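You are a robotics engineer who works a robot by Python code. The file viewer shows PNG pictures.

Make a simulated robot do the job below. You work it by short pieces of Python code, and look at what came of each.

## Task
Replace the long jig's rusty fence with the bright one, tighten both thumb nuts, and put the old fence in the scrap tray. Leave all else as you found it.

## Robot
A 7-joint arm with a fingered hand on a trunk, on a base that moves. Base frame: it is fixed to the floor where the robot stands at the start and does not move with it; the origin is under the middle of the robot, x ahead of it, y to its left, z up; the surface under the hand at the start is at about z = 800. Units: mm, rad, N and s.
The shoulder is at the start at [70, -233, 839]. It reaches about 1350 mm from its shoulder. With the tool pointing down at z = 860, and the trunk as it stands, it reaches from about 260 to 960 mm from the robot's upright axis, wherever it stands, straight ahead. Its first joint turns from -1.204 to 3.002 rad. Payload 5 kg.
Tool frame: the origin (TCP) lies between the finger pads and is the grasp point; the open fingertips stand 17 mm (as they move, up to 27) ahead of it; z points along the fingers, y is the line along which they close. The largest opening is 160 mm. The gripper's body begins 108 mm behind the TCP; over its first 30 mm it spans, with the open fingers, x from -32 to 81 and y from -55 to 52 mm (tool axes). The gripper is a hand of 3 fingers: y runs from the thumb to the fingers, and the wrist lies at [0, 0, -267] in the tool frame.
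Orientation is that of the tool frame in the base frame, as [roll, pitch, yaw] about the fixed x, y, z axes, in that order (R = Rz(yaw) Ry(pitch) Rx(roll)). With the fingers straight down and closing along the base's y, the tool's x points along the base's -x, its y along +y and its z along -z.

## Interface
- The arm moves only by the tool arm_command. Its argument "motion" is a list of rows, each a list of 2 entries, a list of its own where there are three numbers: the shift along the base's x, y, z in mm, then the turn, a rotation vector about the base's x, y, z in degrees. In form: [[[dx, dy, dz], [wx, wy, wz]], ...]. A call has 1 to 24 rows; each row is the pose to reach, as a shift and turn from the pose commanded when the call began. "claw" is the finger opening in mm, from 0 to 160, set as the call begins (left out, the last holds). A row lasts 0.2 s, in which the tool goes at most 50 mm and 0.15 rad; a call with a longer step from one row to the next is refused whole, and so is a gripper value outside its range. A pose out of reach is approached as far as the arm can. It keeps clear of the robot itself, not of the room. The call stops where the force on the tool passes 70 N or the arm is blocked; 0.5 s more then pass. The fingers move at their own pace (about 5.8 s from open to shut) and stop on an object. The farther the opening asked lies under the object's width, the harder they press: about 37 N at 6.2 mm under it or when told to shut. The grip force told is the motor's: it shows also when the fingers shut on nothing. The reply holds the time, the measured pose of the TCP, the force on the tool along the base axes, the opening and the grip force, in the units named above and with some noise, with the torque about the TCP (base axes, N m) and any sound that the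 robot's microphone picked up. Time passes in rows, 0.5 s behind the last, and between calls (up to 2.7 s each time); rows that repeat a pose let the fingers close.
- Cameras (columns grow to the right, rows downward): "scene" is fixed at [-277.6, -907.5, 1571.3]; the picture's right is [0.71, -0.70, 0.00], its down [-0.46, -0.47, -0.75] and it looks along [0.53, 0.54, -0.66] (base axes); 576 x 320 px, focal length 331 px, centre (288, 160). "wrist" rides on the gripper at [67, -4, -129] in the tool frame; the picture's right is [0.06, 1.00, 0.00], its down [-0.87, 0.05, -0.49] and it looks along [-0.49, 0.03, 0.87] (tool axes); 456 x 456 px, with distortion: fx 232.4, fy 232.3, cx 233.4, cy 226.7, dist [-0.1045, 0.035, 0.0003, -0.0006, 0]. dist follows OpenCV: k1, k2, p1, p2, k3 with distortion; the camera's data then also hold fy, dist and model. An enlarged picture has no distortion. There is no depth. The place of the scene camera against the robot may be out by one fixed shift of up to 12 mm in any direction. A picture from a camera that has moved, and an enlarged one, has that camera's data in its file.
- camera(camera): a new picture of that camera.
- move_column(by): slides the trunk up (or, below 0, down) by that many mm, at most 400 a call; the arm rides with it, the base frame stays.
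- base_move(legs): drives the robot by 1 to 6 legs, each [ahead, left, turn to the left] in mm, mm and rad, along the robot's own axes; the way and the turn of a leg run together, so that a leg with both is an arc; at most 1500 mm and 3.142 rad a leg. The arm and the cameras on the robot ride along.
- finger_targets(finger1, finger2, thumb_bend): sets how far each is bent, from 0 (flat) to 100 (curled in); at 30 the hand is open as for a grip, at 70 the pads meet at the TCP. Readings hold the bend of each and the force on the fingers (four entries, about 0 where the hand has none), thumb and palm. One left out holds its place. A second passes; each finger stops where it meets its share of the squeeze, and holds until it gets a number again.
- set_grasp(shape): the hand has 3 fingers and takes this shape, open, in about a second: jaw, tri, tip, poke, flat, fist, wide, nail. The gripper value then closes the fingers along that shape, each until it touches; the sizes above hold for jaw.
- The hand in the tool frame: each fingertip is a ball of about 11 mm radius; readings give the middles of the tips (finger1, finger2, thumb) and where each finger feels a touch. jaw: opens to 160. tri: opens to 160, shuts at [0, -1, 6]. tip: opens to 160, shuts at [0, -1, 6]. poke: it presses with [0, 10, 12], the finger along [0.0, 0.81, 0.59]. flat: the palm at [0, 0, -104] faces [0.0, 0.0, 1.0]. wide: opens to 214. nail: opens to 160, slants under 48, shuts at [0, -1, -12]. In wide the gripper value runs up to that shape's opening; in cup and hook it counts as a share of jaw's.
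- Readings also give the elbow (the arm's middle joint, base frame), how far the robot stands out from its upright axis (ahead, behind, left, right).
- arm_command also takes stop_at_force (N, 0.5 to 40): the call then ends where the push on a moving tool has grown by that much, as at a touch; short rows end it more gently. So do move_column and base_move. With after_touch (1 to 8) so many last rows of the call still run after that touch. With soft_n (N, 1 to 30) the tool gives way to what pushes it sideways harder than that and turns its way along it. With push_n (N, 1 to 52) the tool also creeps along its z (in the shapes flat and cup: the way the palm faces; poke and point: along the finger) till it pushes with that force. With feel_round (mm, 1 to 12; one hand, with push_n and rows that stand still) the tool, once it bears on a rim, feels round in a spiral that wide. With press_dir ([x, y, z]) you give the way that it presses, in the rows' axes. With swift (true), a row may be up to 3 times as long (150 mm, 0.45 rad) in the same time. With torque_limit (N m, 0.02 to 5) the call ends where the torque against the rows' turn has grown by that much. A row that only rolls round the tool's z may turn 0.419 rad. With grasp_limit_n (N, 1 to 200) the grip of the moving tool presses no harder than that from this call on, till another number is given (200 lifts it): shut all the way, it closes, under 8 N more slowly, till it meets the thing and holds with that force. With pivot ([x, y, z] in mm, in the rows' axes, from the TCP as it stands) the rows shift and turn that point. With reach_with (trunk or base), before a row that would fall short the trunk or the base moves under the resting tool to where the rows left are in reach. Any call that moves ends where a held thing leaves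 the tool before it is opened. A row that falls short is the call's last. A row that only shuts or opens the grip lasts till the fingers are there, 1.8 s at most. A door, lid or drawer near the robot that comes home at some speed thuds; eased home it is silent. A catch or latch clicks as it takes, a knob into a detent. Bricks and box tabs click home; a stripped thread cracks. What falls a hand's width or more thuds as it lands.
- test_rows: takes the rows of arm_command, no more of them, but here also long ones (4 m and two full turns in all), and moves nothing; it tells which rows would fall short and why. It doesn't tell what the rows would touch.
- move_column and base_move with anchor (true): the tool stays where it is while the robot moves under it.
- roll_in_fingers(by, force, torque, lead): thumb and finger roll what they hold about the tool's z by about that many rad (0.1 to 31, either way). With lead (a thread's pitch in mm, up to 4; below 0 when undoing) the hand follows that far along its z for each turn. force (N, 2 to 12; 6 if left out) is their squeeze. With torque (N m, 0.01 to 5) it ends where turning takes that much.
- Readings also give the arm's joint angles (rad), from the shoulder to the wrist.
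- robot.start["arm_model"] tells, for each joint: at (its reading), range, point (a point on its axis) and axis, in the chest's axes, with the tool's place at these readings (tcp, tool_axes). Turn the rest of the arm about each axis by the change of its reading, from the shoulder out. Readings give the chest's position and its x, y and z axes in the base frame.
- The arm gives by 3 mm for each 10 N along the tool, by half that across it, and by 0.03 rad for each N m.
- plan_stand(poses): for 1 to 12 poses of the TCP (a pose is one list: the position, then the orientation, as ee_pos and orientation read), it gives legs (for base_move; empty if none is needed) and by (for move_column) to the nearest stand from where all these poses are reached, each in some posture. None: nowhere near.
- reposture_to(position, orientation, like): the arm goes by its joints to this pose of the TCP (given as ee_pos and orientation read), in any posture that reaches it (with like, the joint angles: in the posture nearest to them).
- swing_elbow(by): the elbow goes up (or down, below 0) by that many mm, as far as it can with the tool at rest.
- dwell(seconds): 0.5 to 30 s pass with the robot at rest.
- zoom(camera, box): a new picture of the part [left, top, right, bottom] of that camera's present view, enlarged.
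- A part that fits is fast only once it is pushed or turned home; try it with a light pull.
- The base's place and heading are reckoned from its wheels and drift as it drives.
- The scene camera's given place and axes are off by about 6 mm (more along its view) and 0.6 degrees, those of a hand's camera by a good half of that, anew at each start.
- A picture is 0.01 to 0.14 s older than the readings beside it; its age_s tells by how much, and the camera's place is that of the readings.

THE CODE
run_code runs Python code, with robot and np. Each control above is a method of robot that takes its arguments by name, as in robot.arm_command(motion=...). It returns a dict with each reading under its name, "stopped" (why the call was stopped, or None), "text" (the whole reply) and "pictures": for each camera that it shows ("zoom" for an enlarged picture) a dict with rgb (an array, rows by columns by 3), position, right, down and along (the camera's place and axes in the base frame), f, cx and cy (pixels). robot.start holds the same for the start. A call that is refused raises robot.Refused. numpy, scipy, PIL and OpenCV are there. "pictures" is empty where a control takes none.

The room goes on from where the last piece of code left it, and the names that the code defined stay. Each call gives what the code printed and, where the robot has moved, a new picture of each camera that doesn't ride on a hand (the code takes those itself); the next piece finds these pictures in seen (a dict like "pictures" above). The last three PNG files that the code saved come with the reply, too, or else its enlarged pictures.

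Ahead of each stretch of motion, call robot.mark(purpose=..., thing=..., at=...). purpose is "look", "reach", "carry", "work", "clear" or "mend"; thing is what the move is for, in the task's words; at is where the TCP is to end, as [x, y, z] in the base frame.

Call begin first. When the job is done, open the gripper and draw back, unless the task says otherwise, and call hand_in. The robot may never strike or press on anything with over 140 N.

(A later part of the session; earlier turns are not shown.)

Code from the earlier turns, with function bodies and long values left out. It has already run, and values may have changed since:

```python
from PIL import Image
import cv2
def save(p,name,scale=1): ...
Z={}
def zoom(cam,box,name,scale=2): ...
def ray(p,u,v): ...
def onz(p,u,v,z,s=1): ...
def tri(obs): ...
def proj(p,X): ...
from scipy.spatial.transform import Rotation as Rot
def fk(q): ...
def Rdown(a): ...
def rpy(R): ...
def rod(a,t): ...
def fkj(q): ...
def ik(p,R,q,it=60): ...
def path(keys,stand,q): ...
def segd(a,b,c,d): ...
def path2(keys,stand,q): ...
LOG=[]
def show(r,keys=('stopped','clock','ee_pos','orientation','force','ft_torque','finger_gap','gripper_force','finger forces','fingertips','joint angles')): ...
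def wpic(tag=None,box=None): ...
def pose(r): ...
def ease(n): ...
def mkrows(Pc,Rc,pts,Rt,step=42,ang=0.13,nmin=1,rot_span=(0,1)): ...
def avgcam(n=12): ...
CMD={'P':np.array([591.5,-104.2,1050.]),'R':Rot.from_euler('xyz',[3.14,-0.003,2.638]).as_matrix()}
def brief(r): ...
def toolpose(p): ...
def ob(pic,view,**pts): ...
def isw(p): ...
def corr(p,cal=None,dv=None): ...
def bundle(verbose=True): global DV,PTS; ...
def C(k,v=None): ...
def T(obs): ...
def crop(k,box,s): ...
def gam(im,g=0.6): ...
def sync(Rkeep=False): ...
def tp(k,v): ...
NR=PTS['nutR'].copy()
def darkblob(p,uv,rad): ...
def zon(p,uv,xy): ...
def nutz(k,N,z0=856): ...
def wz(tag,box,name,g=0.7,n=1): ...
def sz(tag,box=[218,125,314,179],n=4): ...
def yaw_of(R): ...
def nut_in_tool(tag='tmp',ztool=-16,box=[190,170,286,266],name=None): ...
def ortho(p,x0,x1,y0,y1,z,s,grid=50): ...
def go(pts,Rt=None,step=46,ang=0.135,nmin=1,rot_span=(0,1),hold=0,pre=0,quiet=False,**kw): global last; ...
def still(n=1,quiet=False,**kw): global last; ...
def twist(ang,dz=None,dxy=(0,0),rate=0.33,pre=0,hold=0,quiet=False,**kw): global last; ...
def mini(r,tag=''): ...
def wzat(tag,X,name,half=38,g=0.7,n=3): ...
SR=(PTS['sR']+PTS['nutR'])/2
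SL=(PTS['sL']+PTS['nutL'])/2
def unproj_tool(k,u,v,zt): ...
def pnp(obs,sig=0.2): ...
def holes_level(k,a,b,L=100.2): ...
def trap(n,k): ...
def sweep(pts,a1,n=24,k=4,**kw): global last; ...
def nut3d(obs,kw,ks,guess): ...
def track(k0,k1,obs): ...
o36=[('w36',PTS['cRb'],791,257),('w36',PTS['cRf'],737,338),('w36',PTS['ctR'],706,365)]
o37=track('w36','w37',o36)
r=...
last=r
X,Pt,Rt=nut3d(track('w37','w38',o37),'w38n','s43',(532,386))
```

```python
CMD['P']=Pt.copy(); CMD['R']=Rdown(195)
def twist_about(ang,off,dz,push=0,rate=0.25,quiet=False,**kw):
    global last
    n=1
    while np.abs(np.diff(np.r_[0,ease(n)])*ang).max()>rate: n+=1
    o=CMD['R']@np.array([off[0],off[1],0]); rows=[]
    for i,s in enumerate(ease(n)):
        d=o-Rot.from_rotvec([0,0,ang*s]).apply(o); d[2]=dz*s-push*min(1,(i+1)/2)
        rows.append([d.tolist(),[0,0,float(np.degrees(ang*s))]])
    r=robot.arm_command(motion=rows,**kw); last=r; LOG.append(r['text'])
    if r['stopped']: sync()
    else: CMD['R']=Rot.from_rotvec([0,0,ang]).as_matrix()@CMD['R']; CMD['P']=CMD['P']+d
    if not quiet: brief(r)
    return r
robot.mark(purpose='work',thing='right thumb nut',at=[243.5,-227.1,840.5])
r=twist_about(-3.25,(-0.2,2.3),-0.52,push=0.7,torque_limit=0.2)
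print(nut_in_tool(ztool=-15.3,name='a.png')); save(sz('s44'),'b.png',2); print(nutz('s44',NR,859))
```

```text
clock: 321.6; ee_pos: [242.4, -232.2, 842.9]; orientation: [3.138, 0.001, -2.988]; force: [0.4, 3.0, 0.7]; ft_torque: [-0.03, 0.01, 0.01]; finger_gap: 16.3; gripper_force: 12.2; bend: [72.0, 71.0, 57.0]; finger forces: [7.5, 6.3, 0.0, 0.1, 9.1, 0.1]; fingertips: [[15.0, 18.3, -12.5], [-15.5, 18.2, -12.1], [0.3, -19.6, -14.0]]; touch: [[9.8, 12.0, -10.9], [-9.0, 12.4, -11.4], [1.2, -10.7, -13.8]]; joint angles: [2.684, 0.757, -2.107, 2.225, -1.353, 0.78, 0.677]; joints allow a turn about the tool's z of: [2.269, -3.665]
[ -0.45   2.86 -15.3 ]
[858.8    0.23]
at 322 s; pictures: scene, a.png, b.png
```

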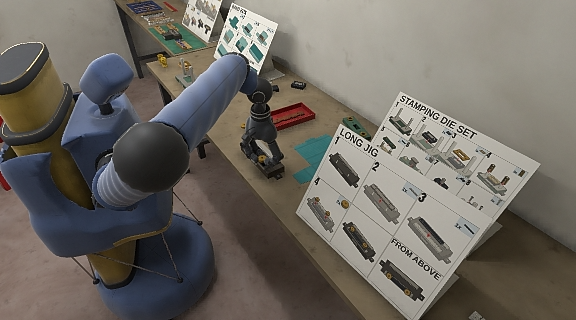

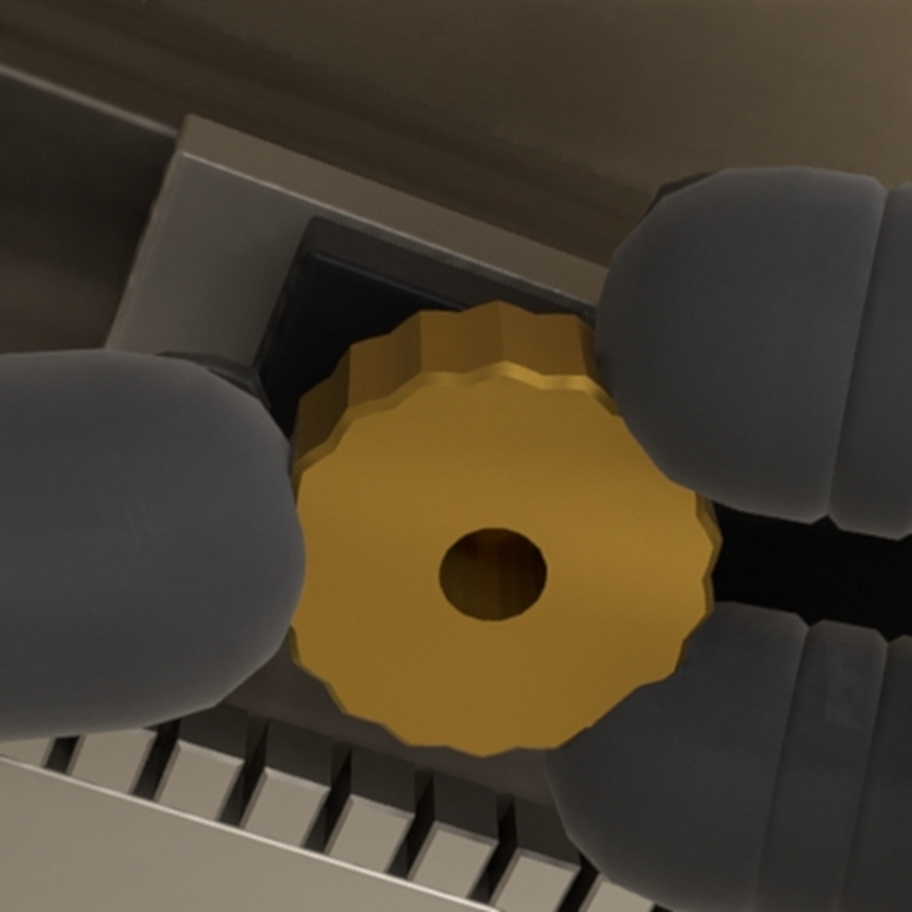

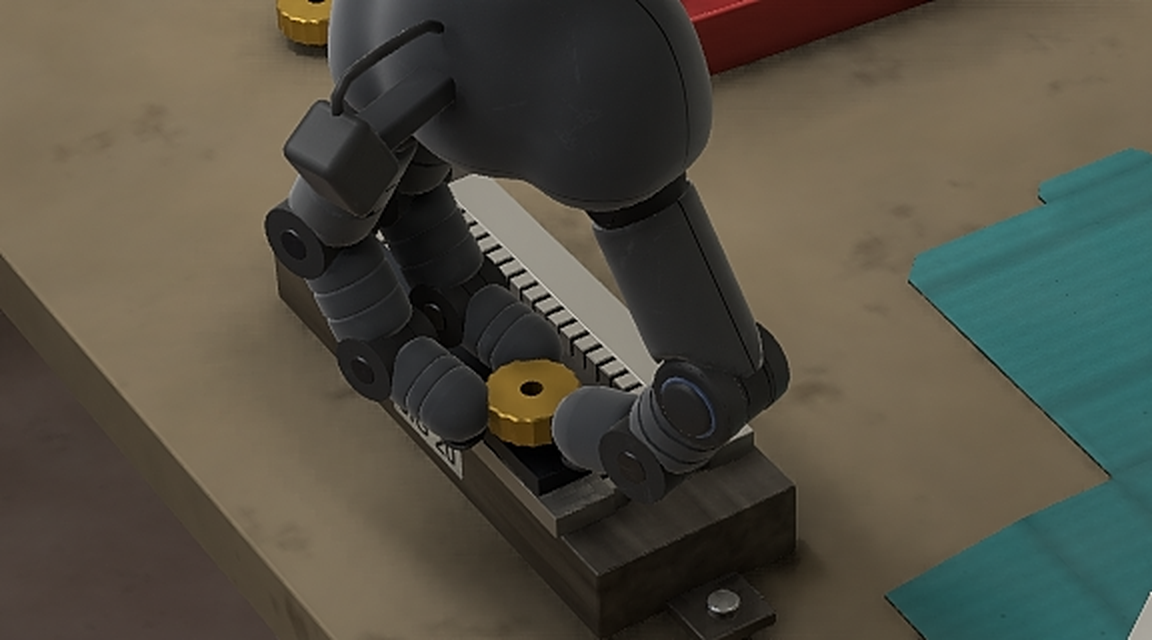

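```python
def rundown(N,box,first_back,dxy,dzb,tot,nmax=5):
    back=first_back
    for i in range(nmax):
        r=twist(back,dz=dzb,dxy=dxy,rate=0.41,pre=1,claw=28,quiet=True); mini(r,'back')
        n=nut_in_tool(ztool=-14.5); sz('sx',box,2); z=nutz('sx',N,859.35-tot/6.2); print(n,z,'expect',round(859.35-tot/6.2,2))
        if np.abs(n[:2]).max()>2.6 or r['stopped'] or abs(z[0]-(859.35-tot/6.2))>0.4: return tot,False
        r=still(1,claw=0,grasp_limit_n=18,quiet=True); mini(r,'grip'); j0=r['joint angles'][6]
        n=nut_in_tool(ztool=-14.5)
        r=twist_about(-4.2,n*[0.5,0.9,0],-0.67,rate=0.33,torque_limit=0.2,quiet=True); mini(r,'turn'); back=r['joint angles'][6]-j0; tot+=back
        n=nut_in_tool(ztool=-14.5,name='a.png'); print(tot,n)
        dxy=np.clip(np.array(r['force'][:2])*0.07,-0.6,0.6)+(CMD['R']@(n*[0.5,0.8,0]))[:2]; dzb=0
        if r['stopped']: return tot,True
        back=4.2
    return tot,dxy
dxy=(CMD['R']@np.array([-0.2,2.9,0]))[:2]
tot,st=rundown(NR,[218,125,314,179],3.25,dxy,1.4,3.25); print(tot,st)
save(sz('s45'),'b.png',2)
```

```text
back 325.2 [243.2, -227.2, 844.1] [3.138, -0.004, 0.267] F [0.1, 0.3, -0.4] T [0.03, 0.02, 0.0] gap 25.6 g 0.1 j -1.283 -2.555 None []
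[ -1.46   1.   -14.5 ] [858.78   0.25] expect 858.83
grip 326.7 [243.2, -227.4, 843.7] [3.138, -0.001, 0.262] F [0.4, 0.5, 0.2] T [-0.05, -0.04, 0.04] gap 16.2 g 13.4 j -1.283 -2.55 None []
turn 330.6 [242.1, -227.3, 844.0] [3.139, -0.003, 2.344] F [4.2, -1.9, 0.9] T [0.01, 0.01, 0.02] gap 14.3 g 18.0 j -1.361 1.641 None []
7.441 [ -1.86   1.18 -14.5 ]
back 335.7 [243.8, -227.6, 842.0] [-3.141, -0.001, 0.267] F [0.6, 0.3, -0.5] T [0.0, 0.0, 0.03] gap 28.7 g 0.0 j -1.279 -2.559 None []
[ -1.98  -0.11 -14.5 ] [858.08   0.23] expect 858.15
grip 337.2 [243.7, -227.6, 842.2] [3.142, 0.0, 0.263] F [1.1, 0.6, -0.4] T [-0.05, 0.04, 0.0] gap 14.2 g 13.8 j -1.281 -2.555 None []
turn 341.1 [241.8, -227.3, 841.8] [3.136, -0.003, 2.339] F [2.0, -0.9, 0.5] T [0.03, 0.0, 0.03] gap 13.4 g 17.9 j -1.353 1.646 None []
11.642 [ -2.47   0.6  -14.5 ]
back 345.5 [243.3, -228.0, 842.0] [3.14, -0.001, 0.267] F [0.3, -0.3, -0.2] T [0.01, 0.04, -0.03] gap 29.2 g 0.0 j -1.269 -2.555 None []
[ -0.18   0.32 -14.5 ] [857.41   0.25] expect 857.47
grip 347.1 [243.7, -228.1, 842.4] [-3.142, -0.003, 0.263] F [-0.1, 0.4, 0.0] T [0.0, -0.05, -0.01] gap 14.7 g 12.5 j -1.269 -2.553 None []
turn 351.0 [242.5, -228.7, 842.0] [3.136, -0.004, 2.347] F [-0.5, 0.6, 1.6] T [0.01, 0.0, 0.03] gap 13.7 g 12.9 j -1.354 1.635 None []
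15.829999999999998 [ -0.33   0.37 -14.5 ]
back 355.6 [242.4, -228.2, 841.7] [-3.141, 0.0, 0.262] F [0.5, 0.1, -0.1] T [0.0, 0.01, 0.0] gap 28.4 g 0.1 j -1.255 -2.55 None []
[ -0.75   0.37 -14.5 ] [856.82   0.21] expect 856.8
grip 356.9 [243.0, -226.8, 841.7] [-3.141, 0.0, 0.262] F [0.5, 0.9, -0.4] T [0.0, 0.05, -0.04] gap 15.9 g 12.7 j -1.253 -2.548 None []
turn 360.7 [242.9, -228.0, 841.0] [3.137, -0.003, 2.341] F [-2.2, -0.9, 0.2] T [-0.01, -0.05, -0.02] gap 14.0 g 17.7 j -1.339 1.642 None []
20.019999999999996 [ -1.14   1.21 -14.5 ]
back 365.0 [242.3, -228.4, 839.7] [-3.14, 0.002, 0.263] F [-0.1, -0.1, -0.2] T [-0.03, -0.02, 0.02] gap 28.2 g 0.0 j -1.241 -2.55 None []
[ -0.77   0.01 -14.5 ] [856.13   0.19] expect 856.12
grip 366.4 [242.6, -228.6, 839.0] [-3.139, 0.004, 0.257] F [-0.6, 1.0, -0.4] T [-0.03, -0.04, -0.02] gap 15.3 g 18.4 j -1.241 -2.545 None []
turn 370.1 [242.7, -228.7, 839.2] [3.14, -0.002, 2.347] F [4.0, 1.2, 0.3] T [0.01, -0.01, 0.02] gap 13.1 g 17.7 j -1.333 1.639 None []
24.203999999999997 [ -0.83   0.63 -14.5 ]
24.203999999999997 [0.93 0.14]
at 370 s; pictures: scene, a.png, b.png
```

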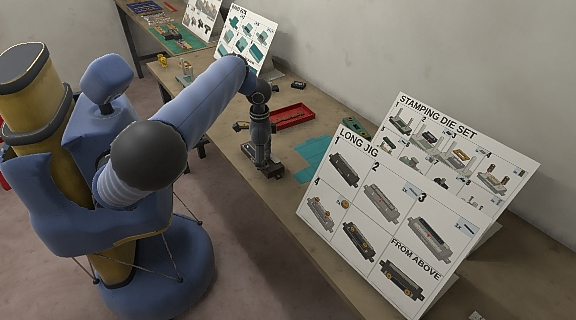

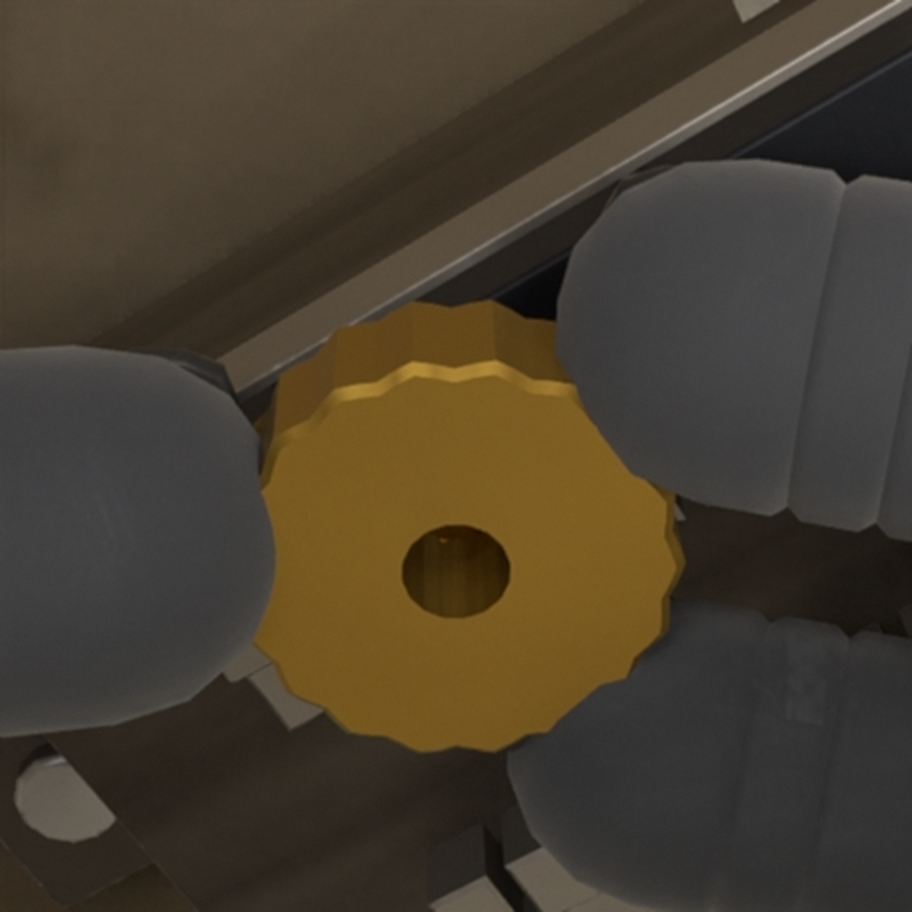

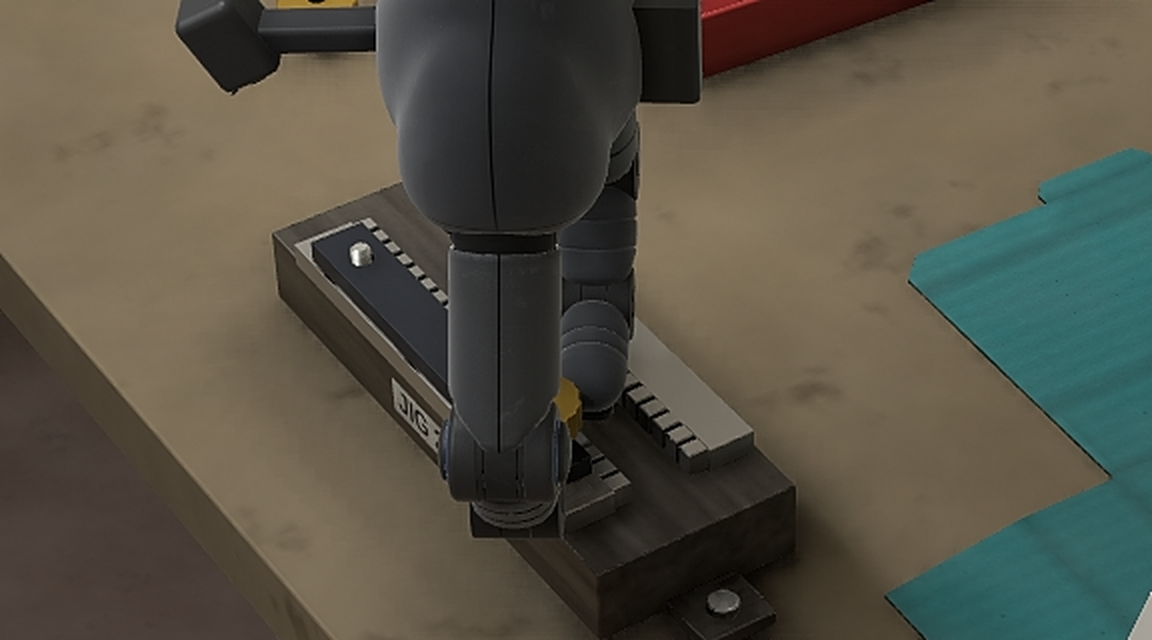

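```python
r=twist(3.8,dz=0.6,dxy=(0.6,0.2),rate=0.41,pre=1,claw=28,quiet=True); mini(r,'back')
sz('sx'); print(nut_in_tool(ztool=-14.8),nutz('sx',NR,855.4))
r=still(2,claw=0,grasp_limit_n=32,quiet=True); mini(r,'grip'); j0=r['joint angles'][6]
n=nut_in_tool(ztool=-14.8,name='c.png'); print(n)
r=twist_about(-3.0,n*[0.5,0.9,0],-0.45,rate=0.17,torque_limit=0.3); print(r['joint angles'][6]-j0)
print(nut_in_tool(ztool=-14.8,name='a.png')); save(sz('s46'),'b.png',2); print(nutz('s46',NR,855.2))
```

```text
back 374.1 [241.4, -227.8, 840.3] [3.138, -0.002, -0.133] F [-0.2, 0.0, 0.9] T [-0.05, 0.0, 0.01] gap 29.1 g 0.1 j -1.246 -2.15 None []
[ -0.05   0.69 -14.8 ] [855.75  -0.39]
grip 375.5 [241.7, -227.6, 839.9] [3.138, -0.002, -0.139] F [2.4, 0.6, -0.3] T [-0.02, 0.01, -0.02] gap 14.9 g 22.5 j -1.246 -2.145 None []
[ -0.39   0.85 -14.8 ]
clock: 381.1; ee_pos: [243.0, -229.9, 840.6]; orientation: [3.133, -0.002, -3.126]; force: [1.4, 4.5, 1.0]; ft_torque: [0.02, 0.04, 0.27]; finger_gap: 13.2; gripper_force: 32.4; bend: [73.0, 72.0, 56.0]; finger forces: [20.3, 21.3, 0.0, 0.0, 27.0, 0.0]; fingertips: [[15.5, 13.2, -11.7], [-15.2, 16.6, -12.0], [0.1, -20.8, -13.7]]; touch: [[8.6, 10.5, -11.6], [-10.8, 10.7, -12.2], [-0.1, -11.9, -14.2]]; joint angles: [2.679, 0.764, -2.1, 2.234, -1.349, 0.777, 0.822]; joints allow a turn about the tool's z of: [2.094, -3.84]
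2.967
[ -1.63   1.31 -14.8 ]
[855.     0.15]
at 381 s; pictures: scene, c.png, a.png, b.png
```

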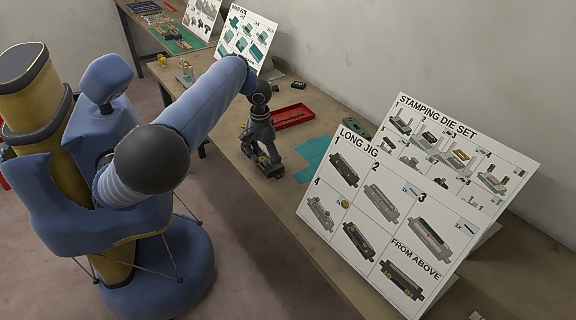

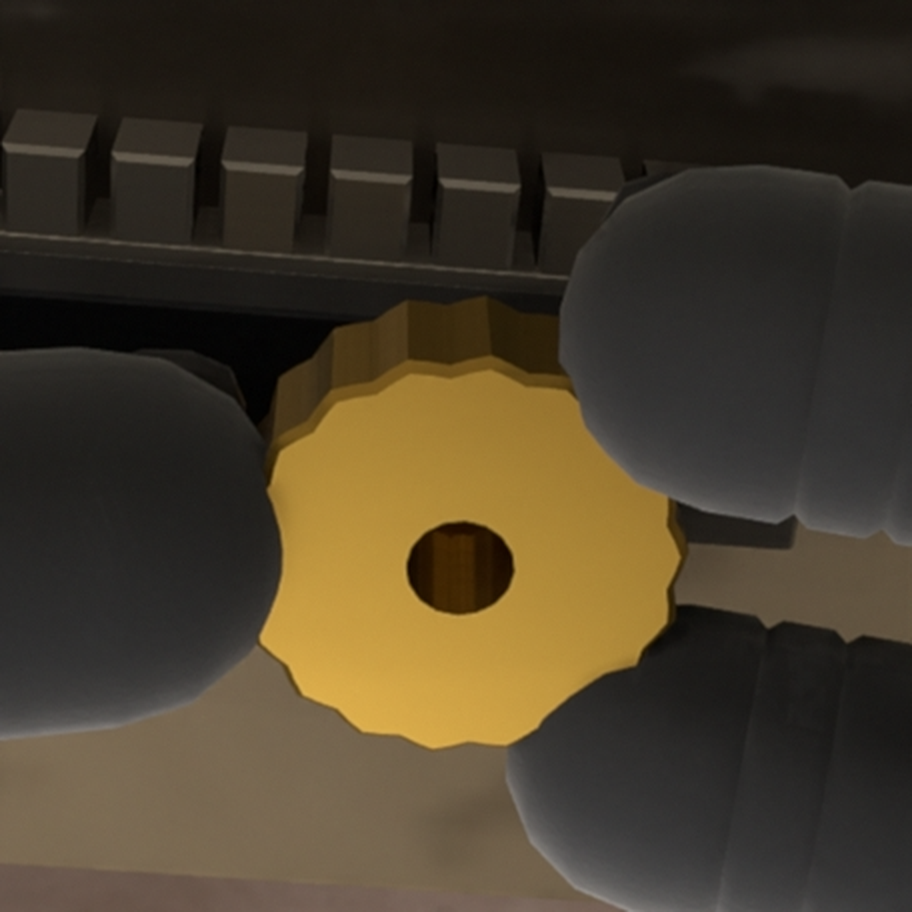

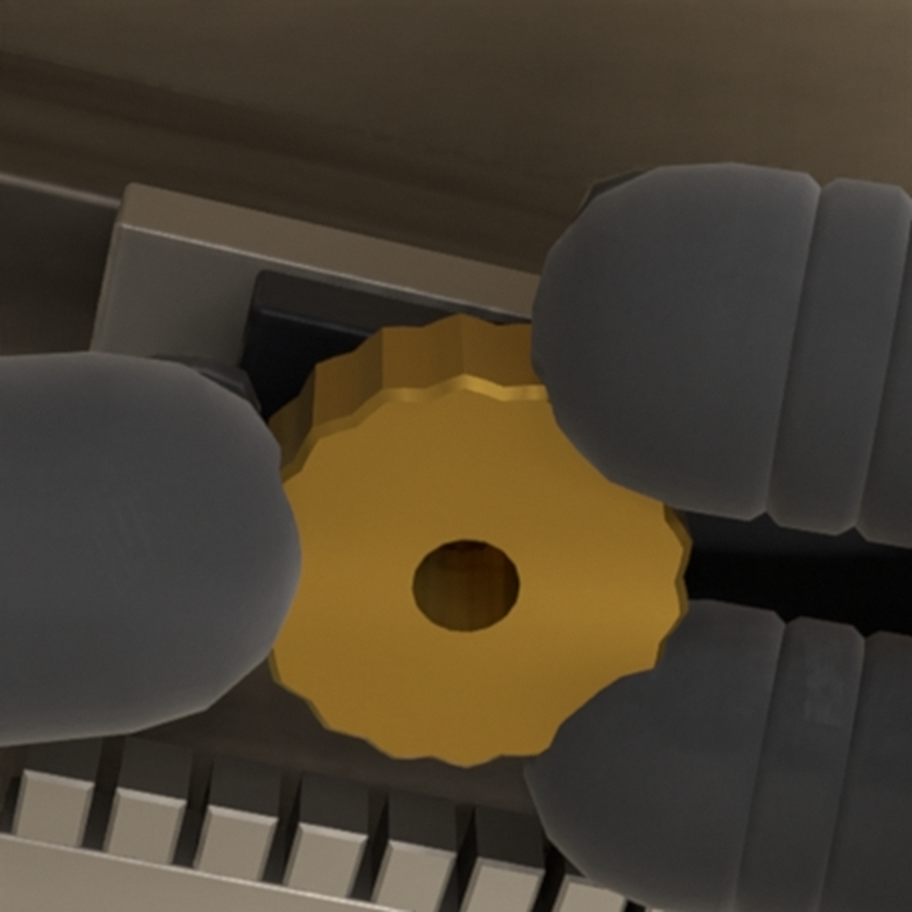

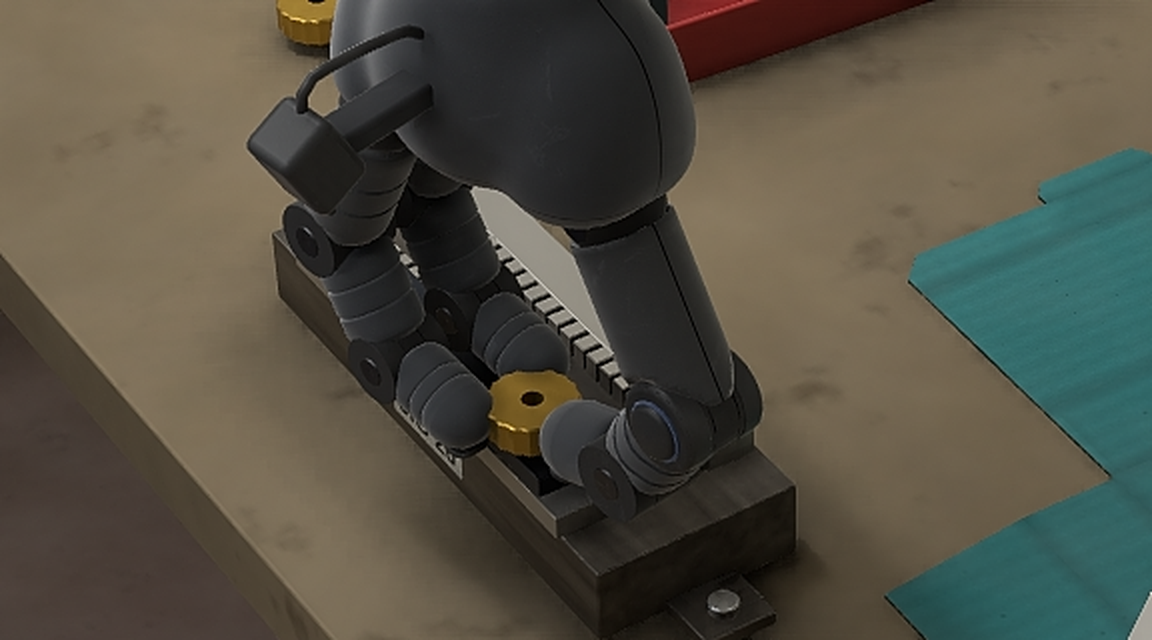

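```python
def knurl_phase(k,zt=-14.8):
    p=C(k); Pt,Rt=toolpose(Z[k]); uv=darkblob(p,proj(p,Pt+Rt@np.array([0,0.7,zt])),45); c=onz(p,*uv,(Pt+Rt@np.array([0,0,zt]))[2])
    from scipy.ndimage import map_coordinates
    g=Z[k]['rgb'][:,:,0].astype(float)-Z[k]['rgb'][:,:,2]; th=np.radians(np.arange(-35,25,0.5)); rr=np.arange(11.5,14.5,0.03); R_=[]
    for t in th:
        d=Rt@np.array([np.cos(t),np.sin(t),0]); q=np.array([proj(p,c+d*r_+[0,0,-9.6]) for r_ in rr]); v=map_coordinates(g,[q[:,1]-.5,q[:,0]-.5],order=1); R_.append(rr[np.argmin(np.gradient(v))])
    R_=np.array(R_); R_-=np.polyval(np.polyfit(th,R_,2),th); ph=np.degrees(np.angle((R_*np.exp(20j*th)).sum()))/20
    return round(ph,1), round((yaw_of(Rt)-ph)%18,1)
print(knurl_phase('tmp'))
r=twist_about(-0.14,(0,0,0),0,rate=0.05,torque_limit=0.17)
print(nut_in_tool(ztool=-14.8,name='a.png'),knurl_phase('tmp')); save(sz('s47'),'b.png',2); print(nutz('s47',NR,855.2))
```

```text
(np.float64(-6.8), np.float64(7.7))
clock: 382.1; ee_pos: [242.7, -229.8, 840.7]; orientation: [3.135, 0.002, 3.016]; force: [2.0, 2.7, 0.8]; ft_torque: [0.02, -0.02, 0.32]; finger_gap: 13.2; gripper_force: 32.0; bend: [73.0, 72.0, 56.0]; finger forces: [22.1, 21.3, 0.0, 0.0, 28.1, 0.0]; fingertips: [[15.5, 13.2, -11.7], [-15.2, 16.6, -12.0], [0.1, -20.8, -13.7]]; touch: [[8.1, 11.3, -10.8], [-11.1, 11.0, -11.9], [0.2, -11.3, -13.9]]; joint angles: [2.67, 0.768, -2.086, 2.236, -1.36, 0.773, 0.967]; joints allow a turn about the tool's z of: [1.92, -4.014]
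[ -1.77   1.34 -14.8 ] (np.float64(9.0), np.float64(1.9))
[854.95   0.17]
at 382 s; pictures: scene, a.png, b.png
```

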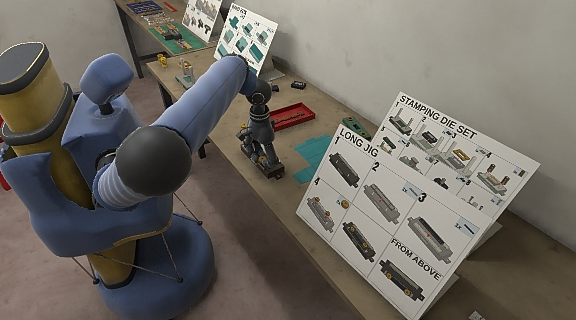

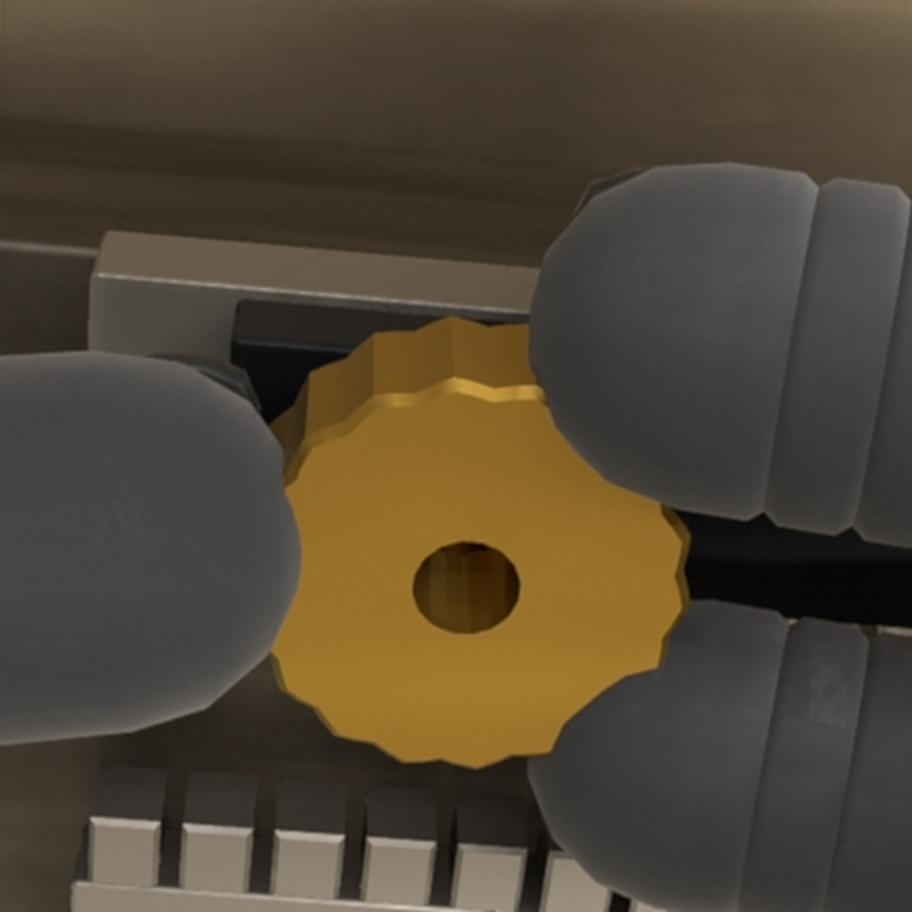

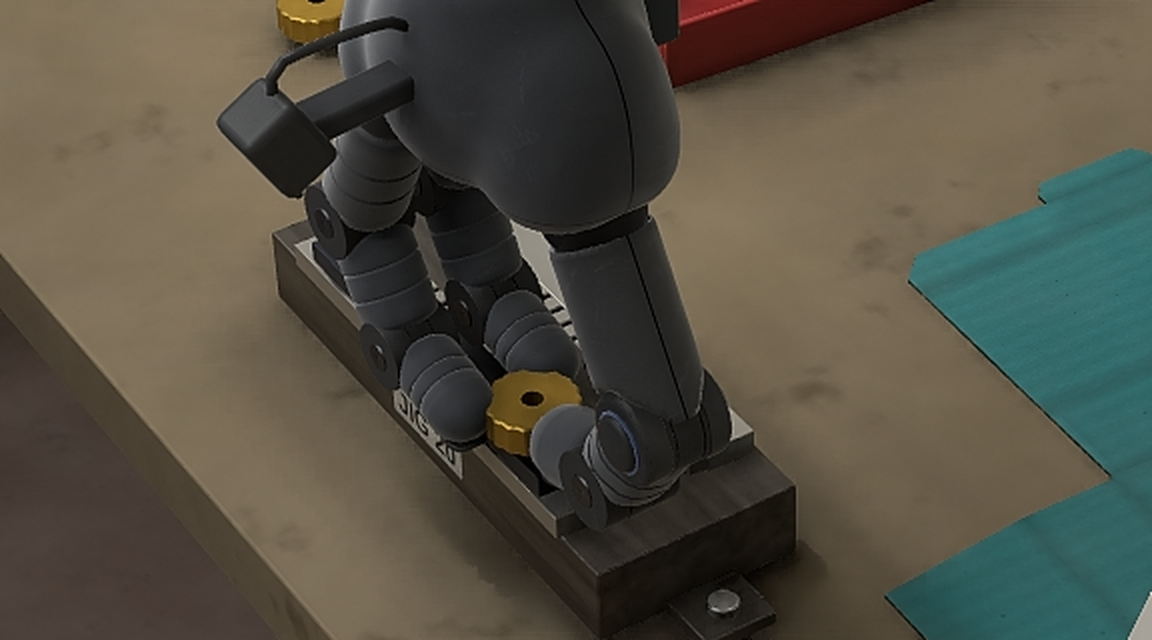

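```python
robot.mark(purpose='clear',thing='right thumb nut',at=[243,-229,885])
r=still(1,claw=34,quiet=True); mini(r)
print(nut_in_tool(ztool=-14.8),knurl_phase('tmp')); Z['R_tight']=Z['tmp']; sz('s48'); print(nutz('s48',NR,855))
robot.mark(purpose='reach',thing='left thumb nut',at=[356.3,19.3,800])
sync(); P=CMD['P'].copy()
r=go([[P[0],P[1],890],[356.2,19.2,885],[356.2,19.2,808]],Rdown(95),step=38,ang=0.145,rot_span=(0.08,0.88),quiet=True); mini(r)
Pt,Rt=toolpose(wpic()); zt=-(814.6-(Pt[2]+r['ee_pos'][2])/2); n=nut_in_tool(ztool=zt,name='a.png'); print(n,Pt)
save(sz('s49',[205,115,301,169]),'b.png',2); print(nutz('s49',NR,855))
```

```text
383.4 [242.7, -230.3, 840.2] [3.135, 0.001, 3.006] F [-0.4, -0.1, -0.5] T [0.02, 0.01, -0.02] gap 35.6 g 0.0 j -1.36 0.976 None []
[ -2.11   1.91 -14.8 ] (np.float64(-8.1), np.float64(0.4))
[855.16   0.2 ]
 388.8 [355.2, 19.6, 810.7] [3.141, 0.002, -1.488] F [-0.4, -0.8, 0.3] T [-0.03, 0.01, 0.0] gap 35.4 g 0.1 j -0.97 -0.251 None []
[-0.92 -0.6  -4.6 ] [356.81  19.75 809.29]
[855.21   0.13]
at 389 s; pictures: scene, a.png, b.png
```

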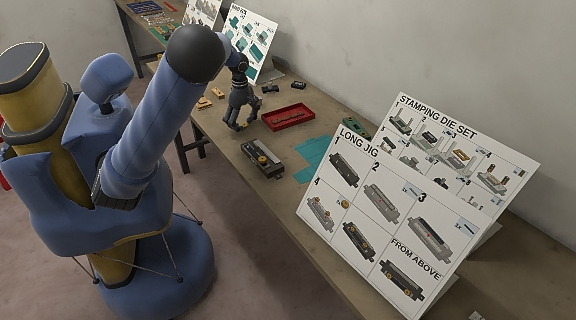

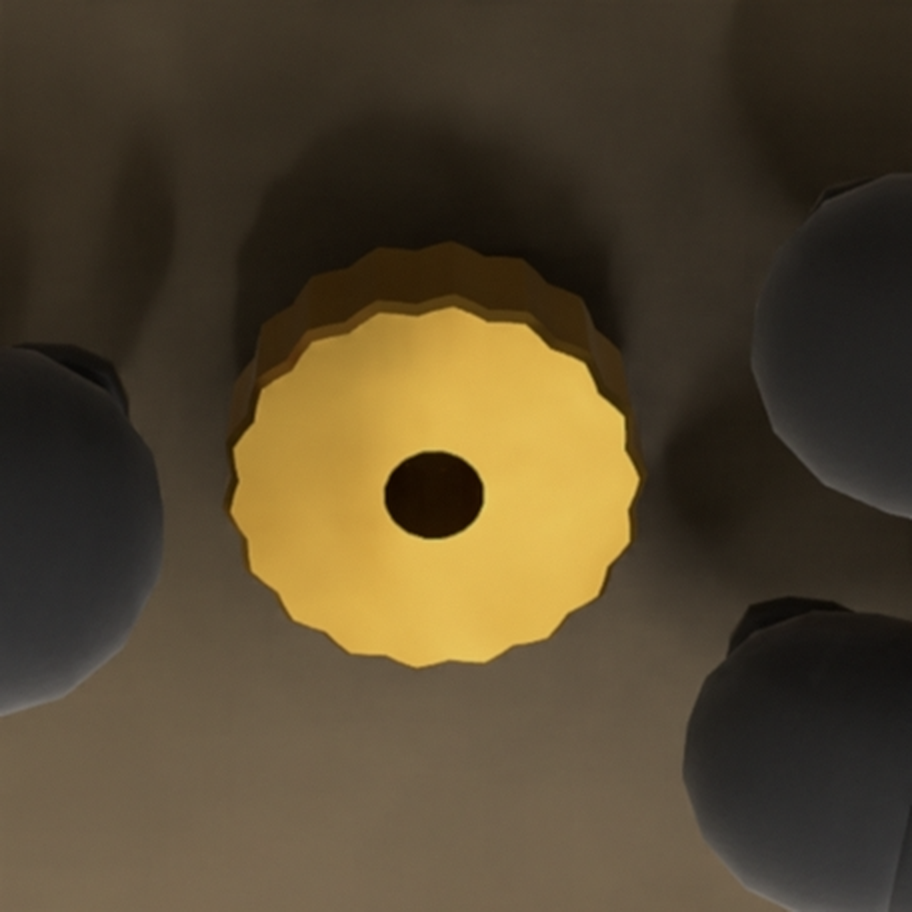

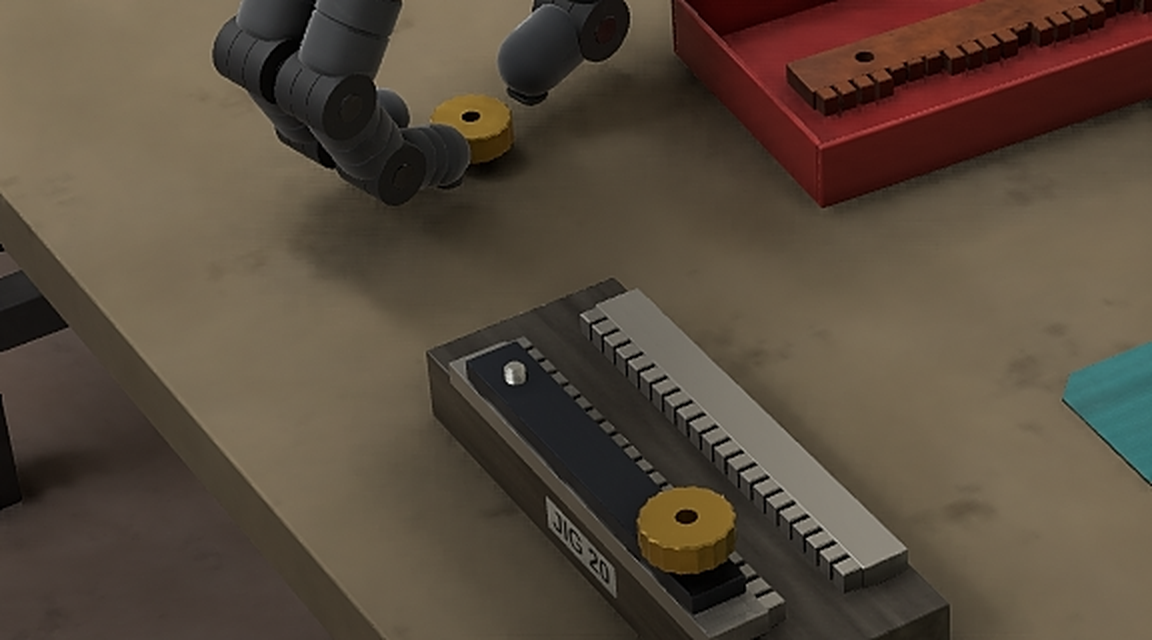

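```python
def ycen(k,N):
    p=C(k); uv=proj(p,[N[0],N[1],850]); g=p['rgb'].astype(float); yy,xx=np.mgrid[:g.shape[0],:g.shape[1]]
    m=(xx-uv[0])**2+(yy-uv[1])**2<30**2; c=(g[...,1]-g[...,2])/(g[...,1]+g[...,2]+12); w=np.clip((c-0.2)/0.15,0,1)*m
    from scipy.ndimage import binary_fill_holes,binary_erosion
    w=np.maximum(w,binary_erosion(binary_fill_holes(w>0.5),iterations=2))
    return np.round(zon(p,((w*(xx+.5)).sum()/w.sum(),(w*(yy+.5)).sum()/w.sum()),N[:2]),2),round(w.sum())
sz('s50',[218,130,314,184]); print(nutz('jig1',NR,855),nutz('s50',NR,855),ycen('jig1',NR),ycen('s50',NR),ycen('s5',NR),ycen('s49',NR))
im=Image.new('RGB',(1400,800))
for i,k in enumerate(['jig1','s50']): im.paste(gam(crop(k,(232,146,302,226),10),0.7),(700*i,0))
im.save('b.png')
sync(); P=CMD['P']+CMD['R']@np.array([n[0],n[1]-0.3,0]); P[2]=799.8
r=go(P,step=4,claw=29,quiet=True); mini(r)
print(nut_in_tool(ztool=-14.9,name='c.png'))
r=still(4,claw=0,grasp_limit_n=12)
print(nut_in_tool(ztool=-14.9,name='a.png'))
```

```text
[855.3    0.16] [855.25   0.16] (array([850.15,   0.15]), 1714) (array([850.16,   0.21]), 1719) (array([849.94,   0.22]), 1728) (array([850.12,   0.17]), 1715)
 390.0 [356.6, 22.7, 799.6] [3.141, 0.002, -1.488] F [-0.2, -0.7, 0.5] T [0.01, 0.01, 0.0] gap 26.1 g 0.1 j -0.965 -0.239 None []
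[  1.58   2.24 -14.9 ]
clock: 391.6; ee_pos: [356.6, 22.7, 799.6]; orientation: [3.141, 0.002, -1.488]; force: [-0.4, 0.6, 0.3]; mean force: [-0.29, 0.04, 0.03]; ft_torque: [0.02, 0.0, 0.0]; finger_gap: 18.2; gripper_force: 9.0; bend: [71.0, 72.0, 56.0]; finger forces: [3.5, 1.7, 0.0, 0.0, 5.0, 0.0]; fingertips: [[15.1, 19.0, -12.5], [-15.0, 16.5, -12.6], [0.0, -21.2, -13.7]]; touch: [[11.8, 11.7, -12.2], [-7.4, 10.9, -12.5], [0.6, -11.9, -13.0]]; joint angles: [2.56, 0.309, -1.941, 2.171, -0.965, 0.744, -0.239]; joints allow a turn about the tool's z of: [3.316, -2.793]
[  1.22   2.   -14.9 ]
at 392 s; pictures: scene, b.png, c.png, a.png
```

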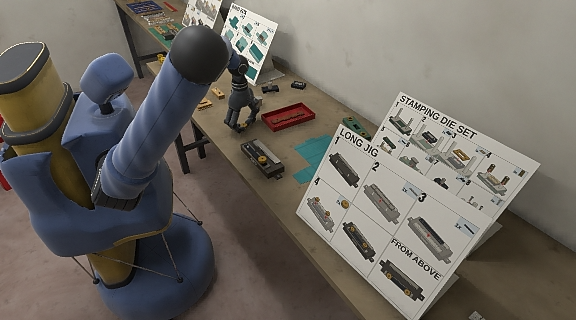

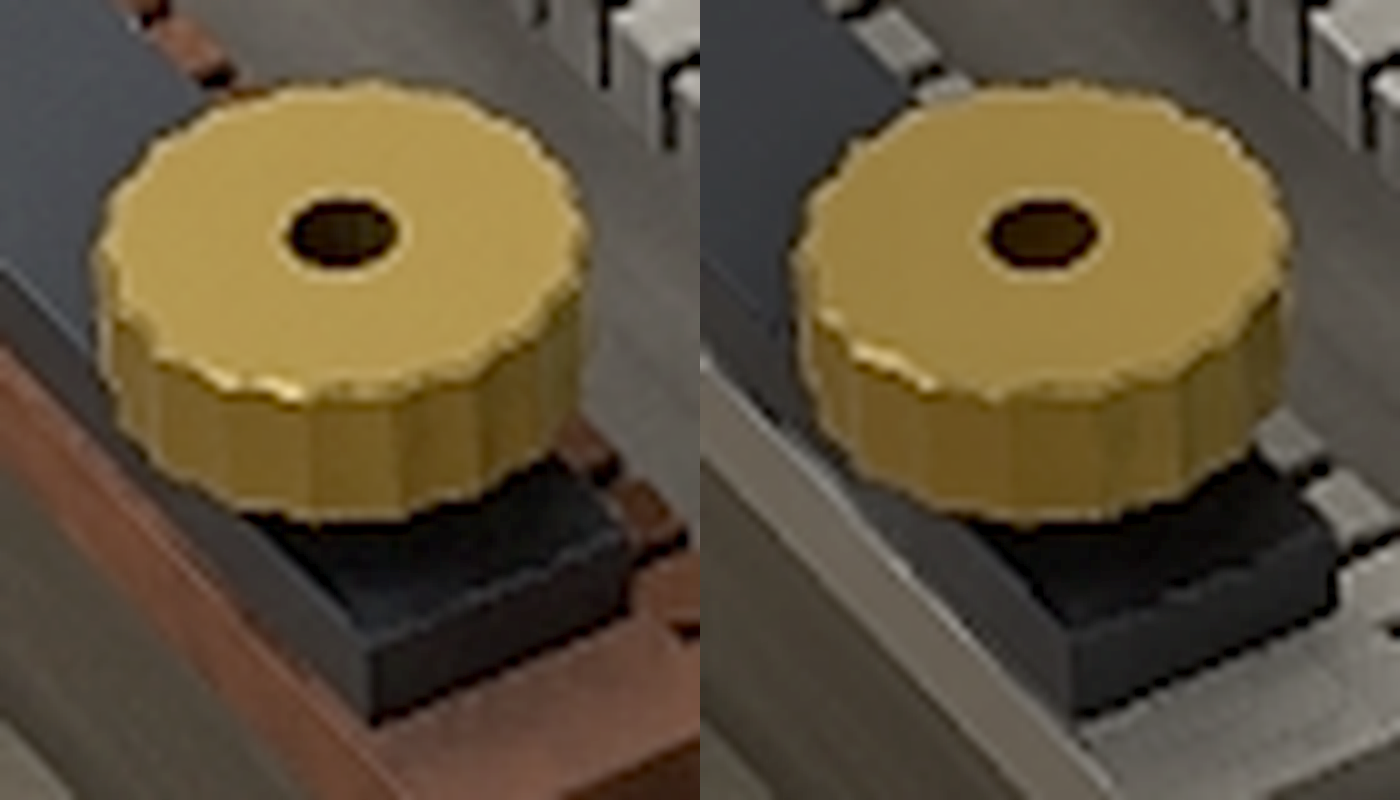

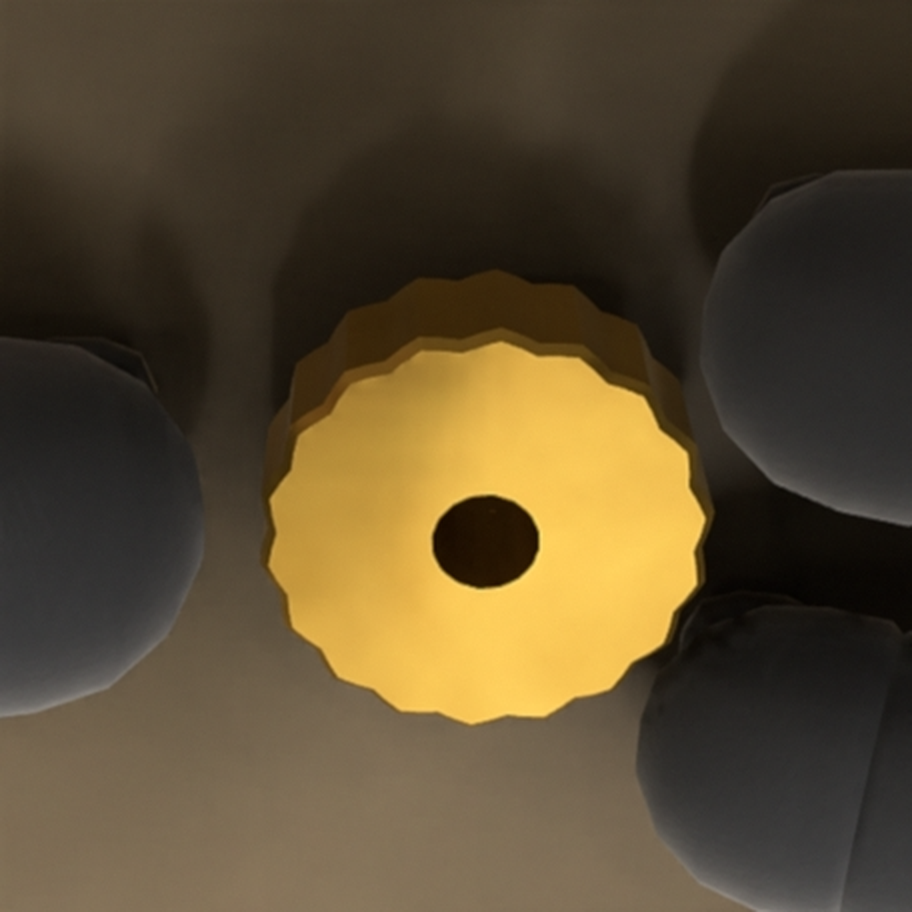

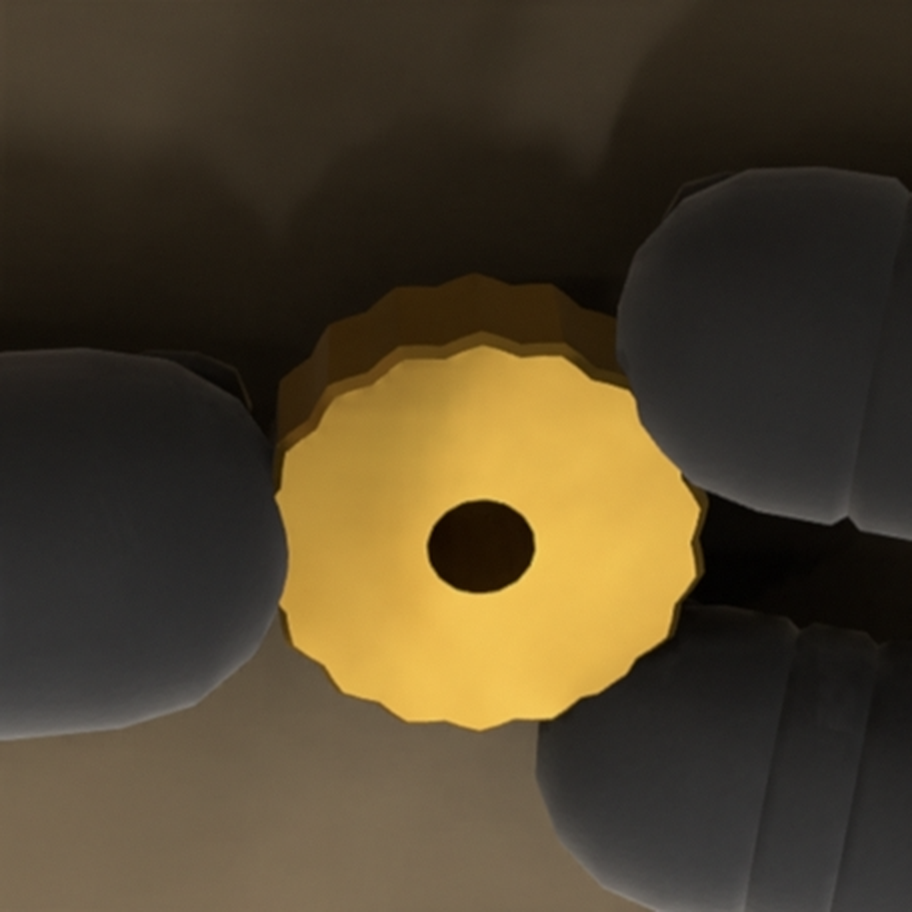

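```python
def knurl_phase(k,zt=-14.8):
    p=C(k); Pt,Rt=toolpose(Z[k]); uv=darkblob(p,proj(p,Pt+Rt@np.array([0,0.7,zt])),p['f']*0.041); c=onz(p,*uv,(Pt+Rt@np.array([0,0,zt]))[2])
    from scipy.ndimage import map_coordinates
    g=Z[k]['rgb'][:,:,0].astype(float)-Z[k]['rgb'][:,:,2]; th=np.radians(np.arange(-35,25,0.5)); rr=np.arange(11.5,14.5,0.03); R_=[]
    for t in th:
        d=Rt@np.array([np.cos(t),np.sin(t),0]); q=np.array([proj(p,c+d*r_+[0,0,-9.6]) for r_ in rr]); v=map_coordinates(g,[q[:,1]-.5,q[:,0]-.5],order=1); R_.append(rr[np.argmin(np.gradient(v))])
    R_=np.array(R_); R_-=np.polyval(np.polyfit(th,R_,2),th); ph=np.degrees(np.angle((R_*np.exp(20j*th)).sum()))/20
    return float(round(ph,1)), float(round((yaw_of(Rt)-ph)%18,1))
print('orig R',knurl_phase('w3',-12.8),'now',knurl_phase('R_tight'),'top stop',knurl_phase('w6',-16.2),'w5',knurl_phase('w5',-14.9),'w4',knurl_phase('w4',-14))
sync(); P=CMD['P'].copy(); nt=np.array([1.2,1.9,0]); G=SL-Rdown(205)@nt
robot.mark(purpose='carry',thing='left thumb nut',at=[float(G[0]),float(G[1]),844])
r=sweep([[P[0],P[1],880],[G[0],G[1],880],[G[0],G[1],851]],205,n=17,k=4)
print(nut_in_tool(ztool=-14.9,name='c.png')); Z['w40n']=Z['tmp']
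wz('w40',[120,60,350,290],'a.png'); print(toolpose(Z['w40'])[0])
save(sz('s51',[205,115,301,169]),'b.png',2)
```

```text
orig R (0.1, 8.6) now (-8.1, 0.4) top stop (-4.0, 15.1) w5 (-4.1, 1.9) w4 (0.7, 4.9)
clock: 395.5; ee_pos: [257.5, -128.9, 850.8]; orientation: [-3.14, -0.002, 0.439]; force: [0.0, 0.6, -1.2]; ft_torque: [-0.03, 0.02, -0.01]; finger_gap: 15.5; gripper_force: 8.6; bend: [71.0, 72.0, 56.0]; finger forces: [6.3, 3.1, 0.1, 0.0, 8.6, 0.1]; fingertips: [[15.1, 19.0, -12.5], [-15.0, 16.5, -12.6], [0.6, -21.7, -12.7]]; touch: [[10.1, 11.7, -11.1], [-7.7, 11.5, -12.2], [-0.2, -11.4, -13.4]]; joint angles: [2.677, 0.632, -1.998, 2.274, -1.201, 0.833, -2.48]; joints allow a turn about the tool's z of: [5.411, -0.524]
[  1.56   1.83 -14.9 ]
[ 259.27 -128.48  850.89]
at 395 s; pictures: scene, c.png, a.png, b.png
```

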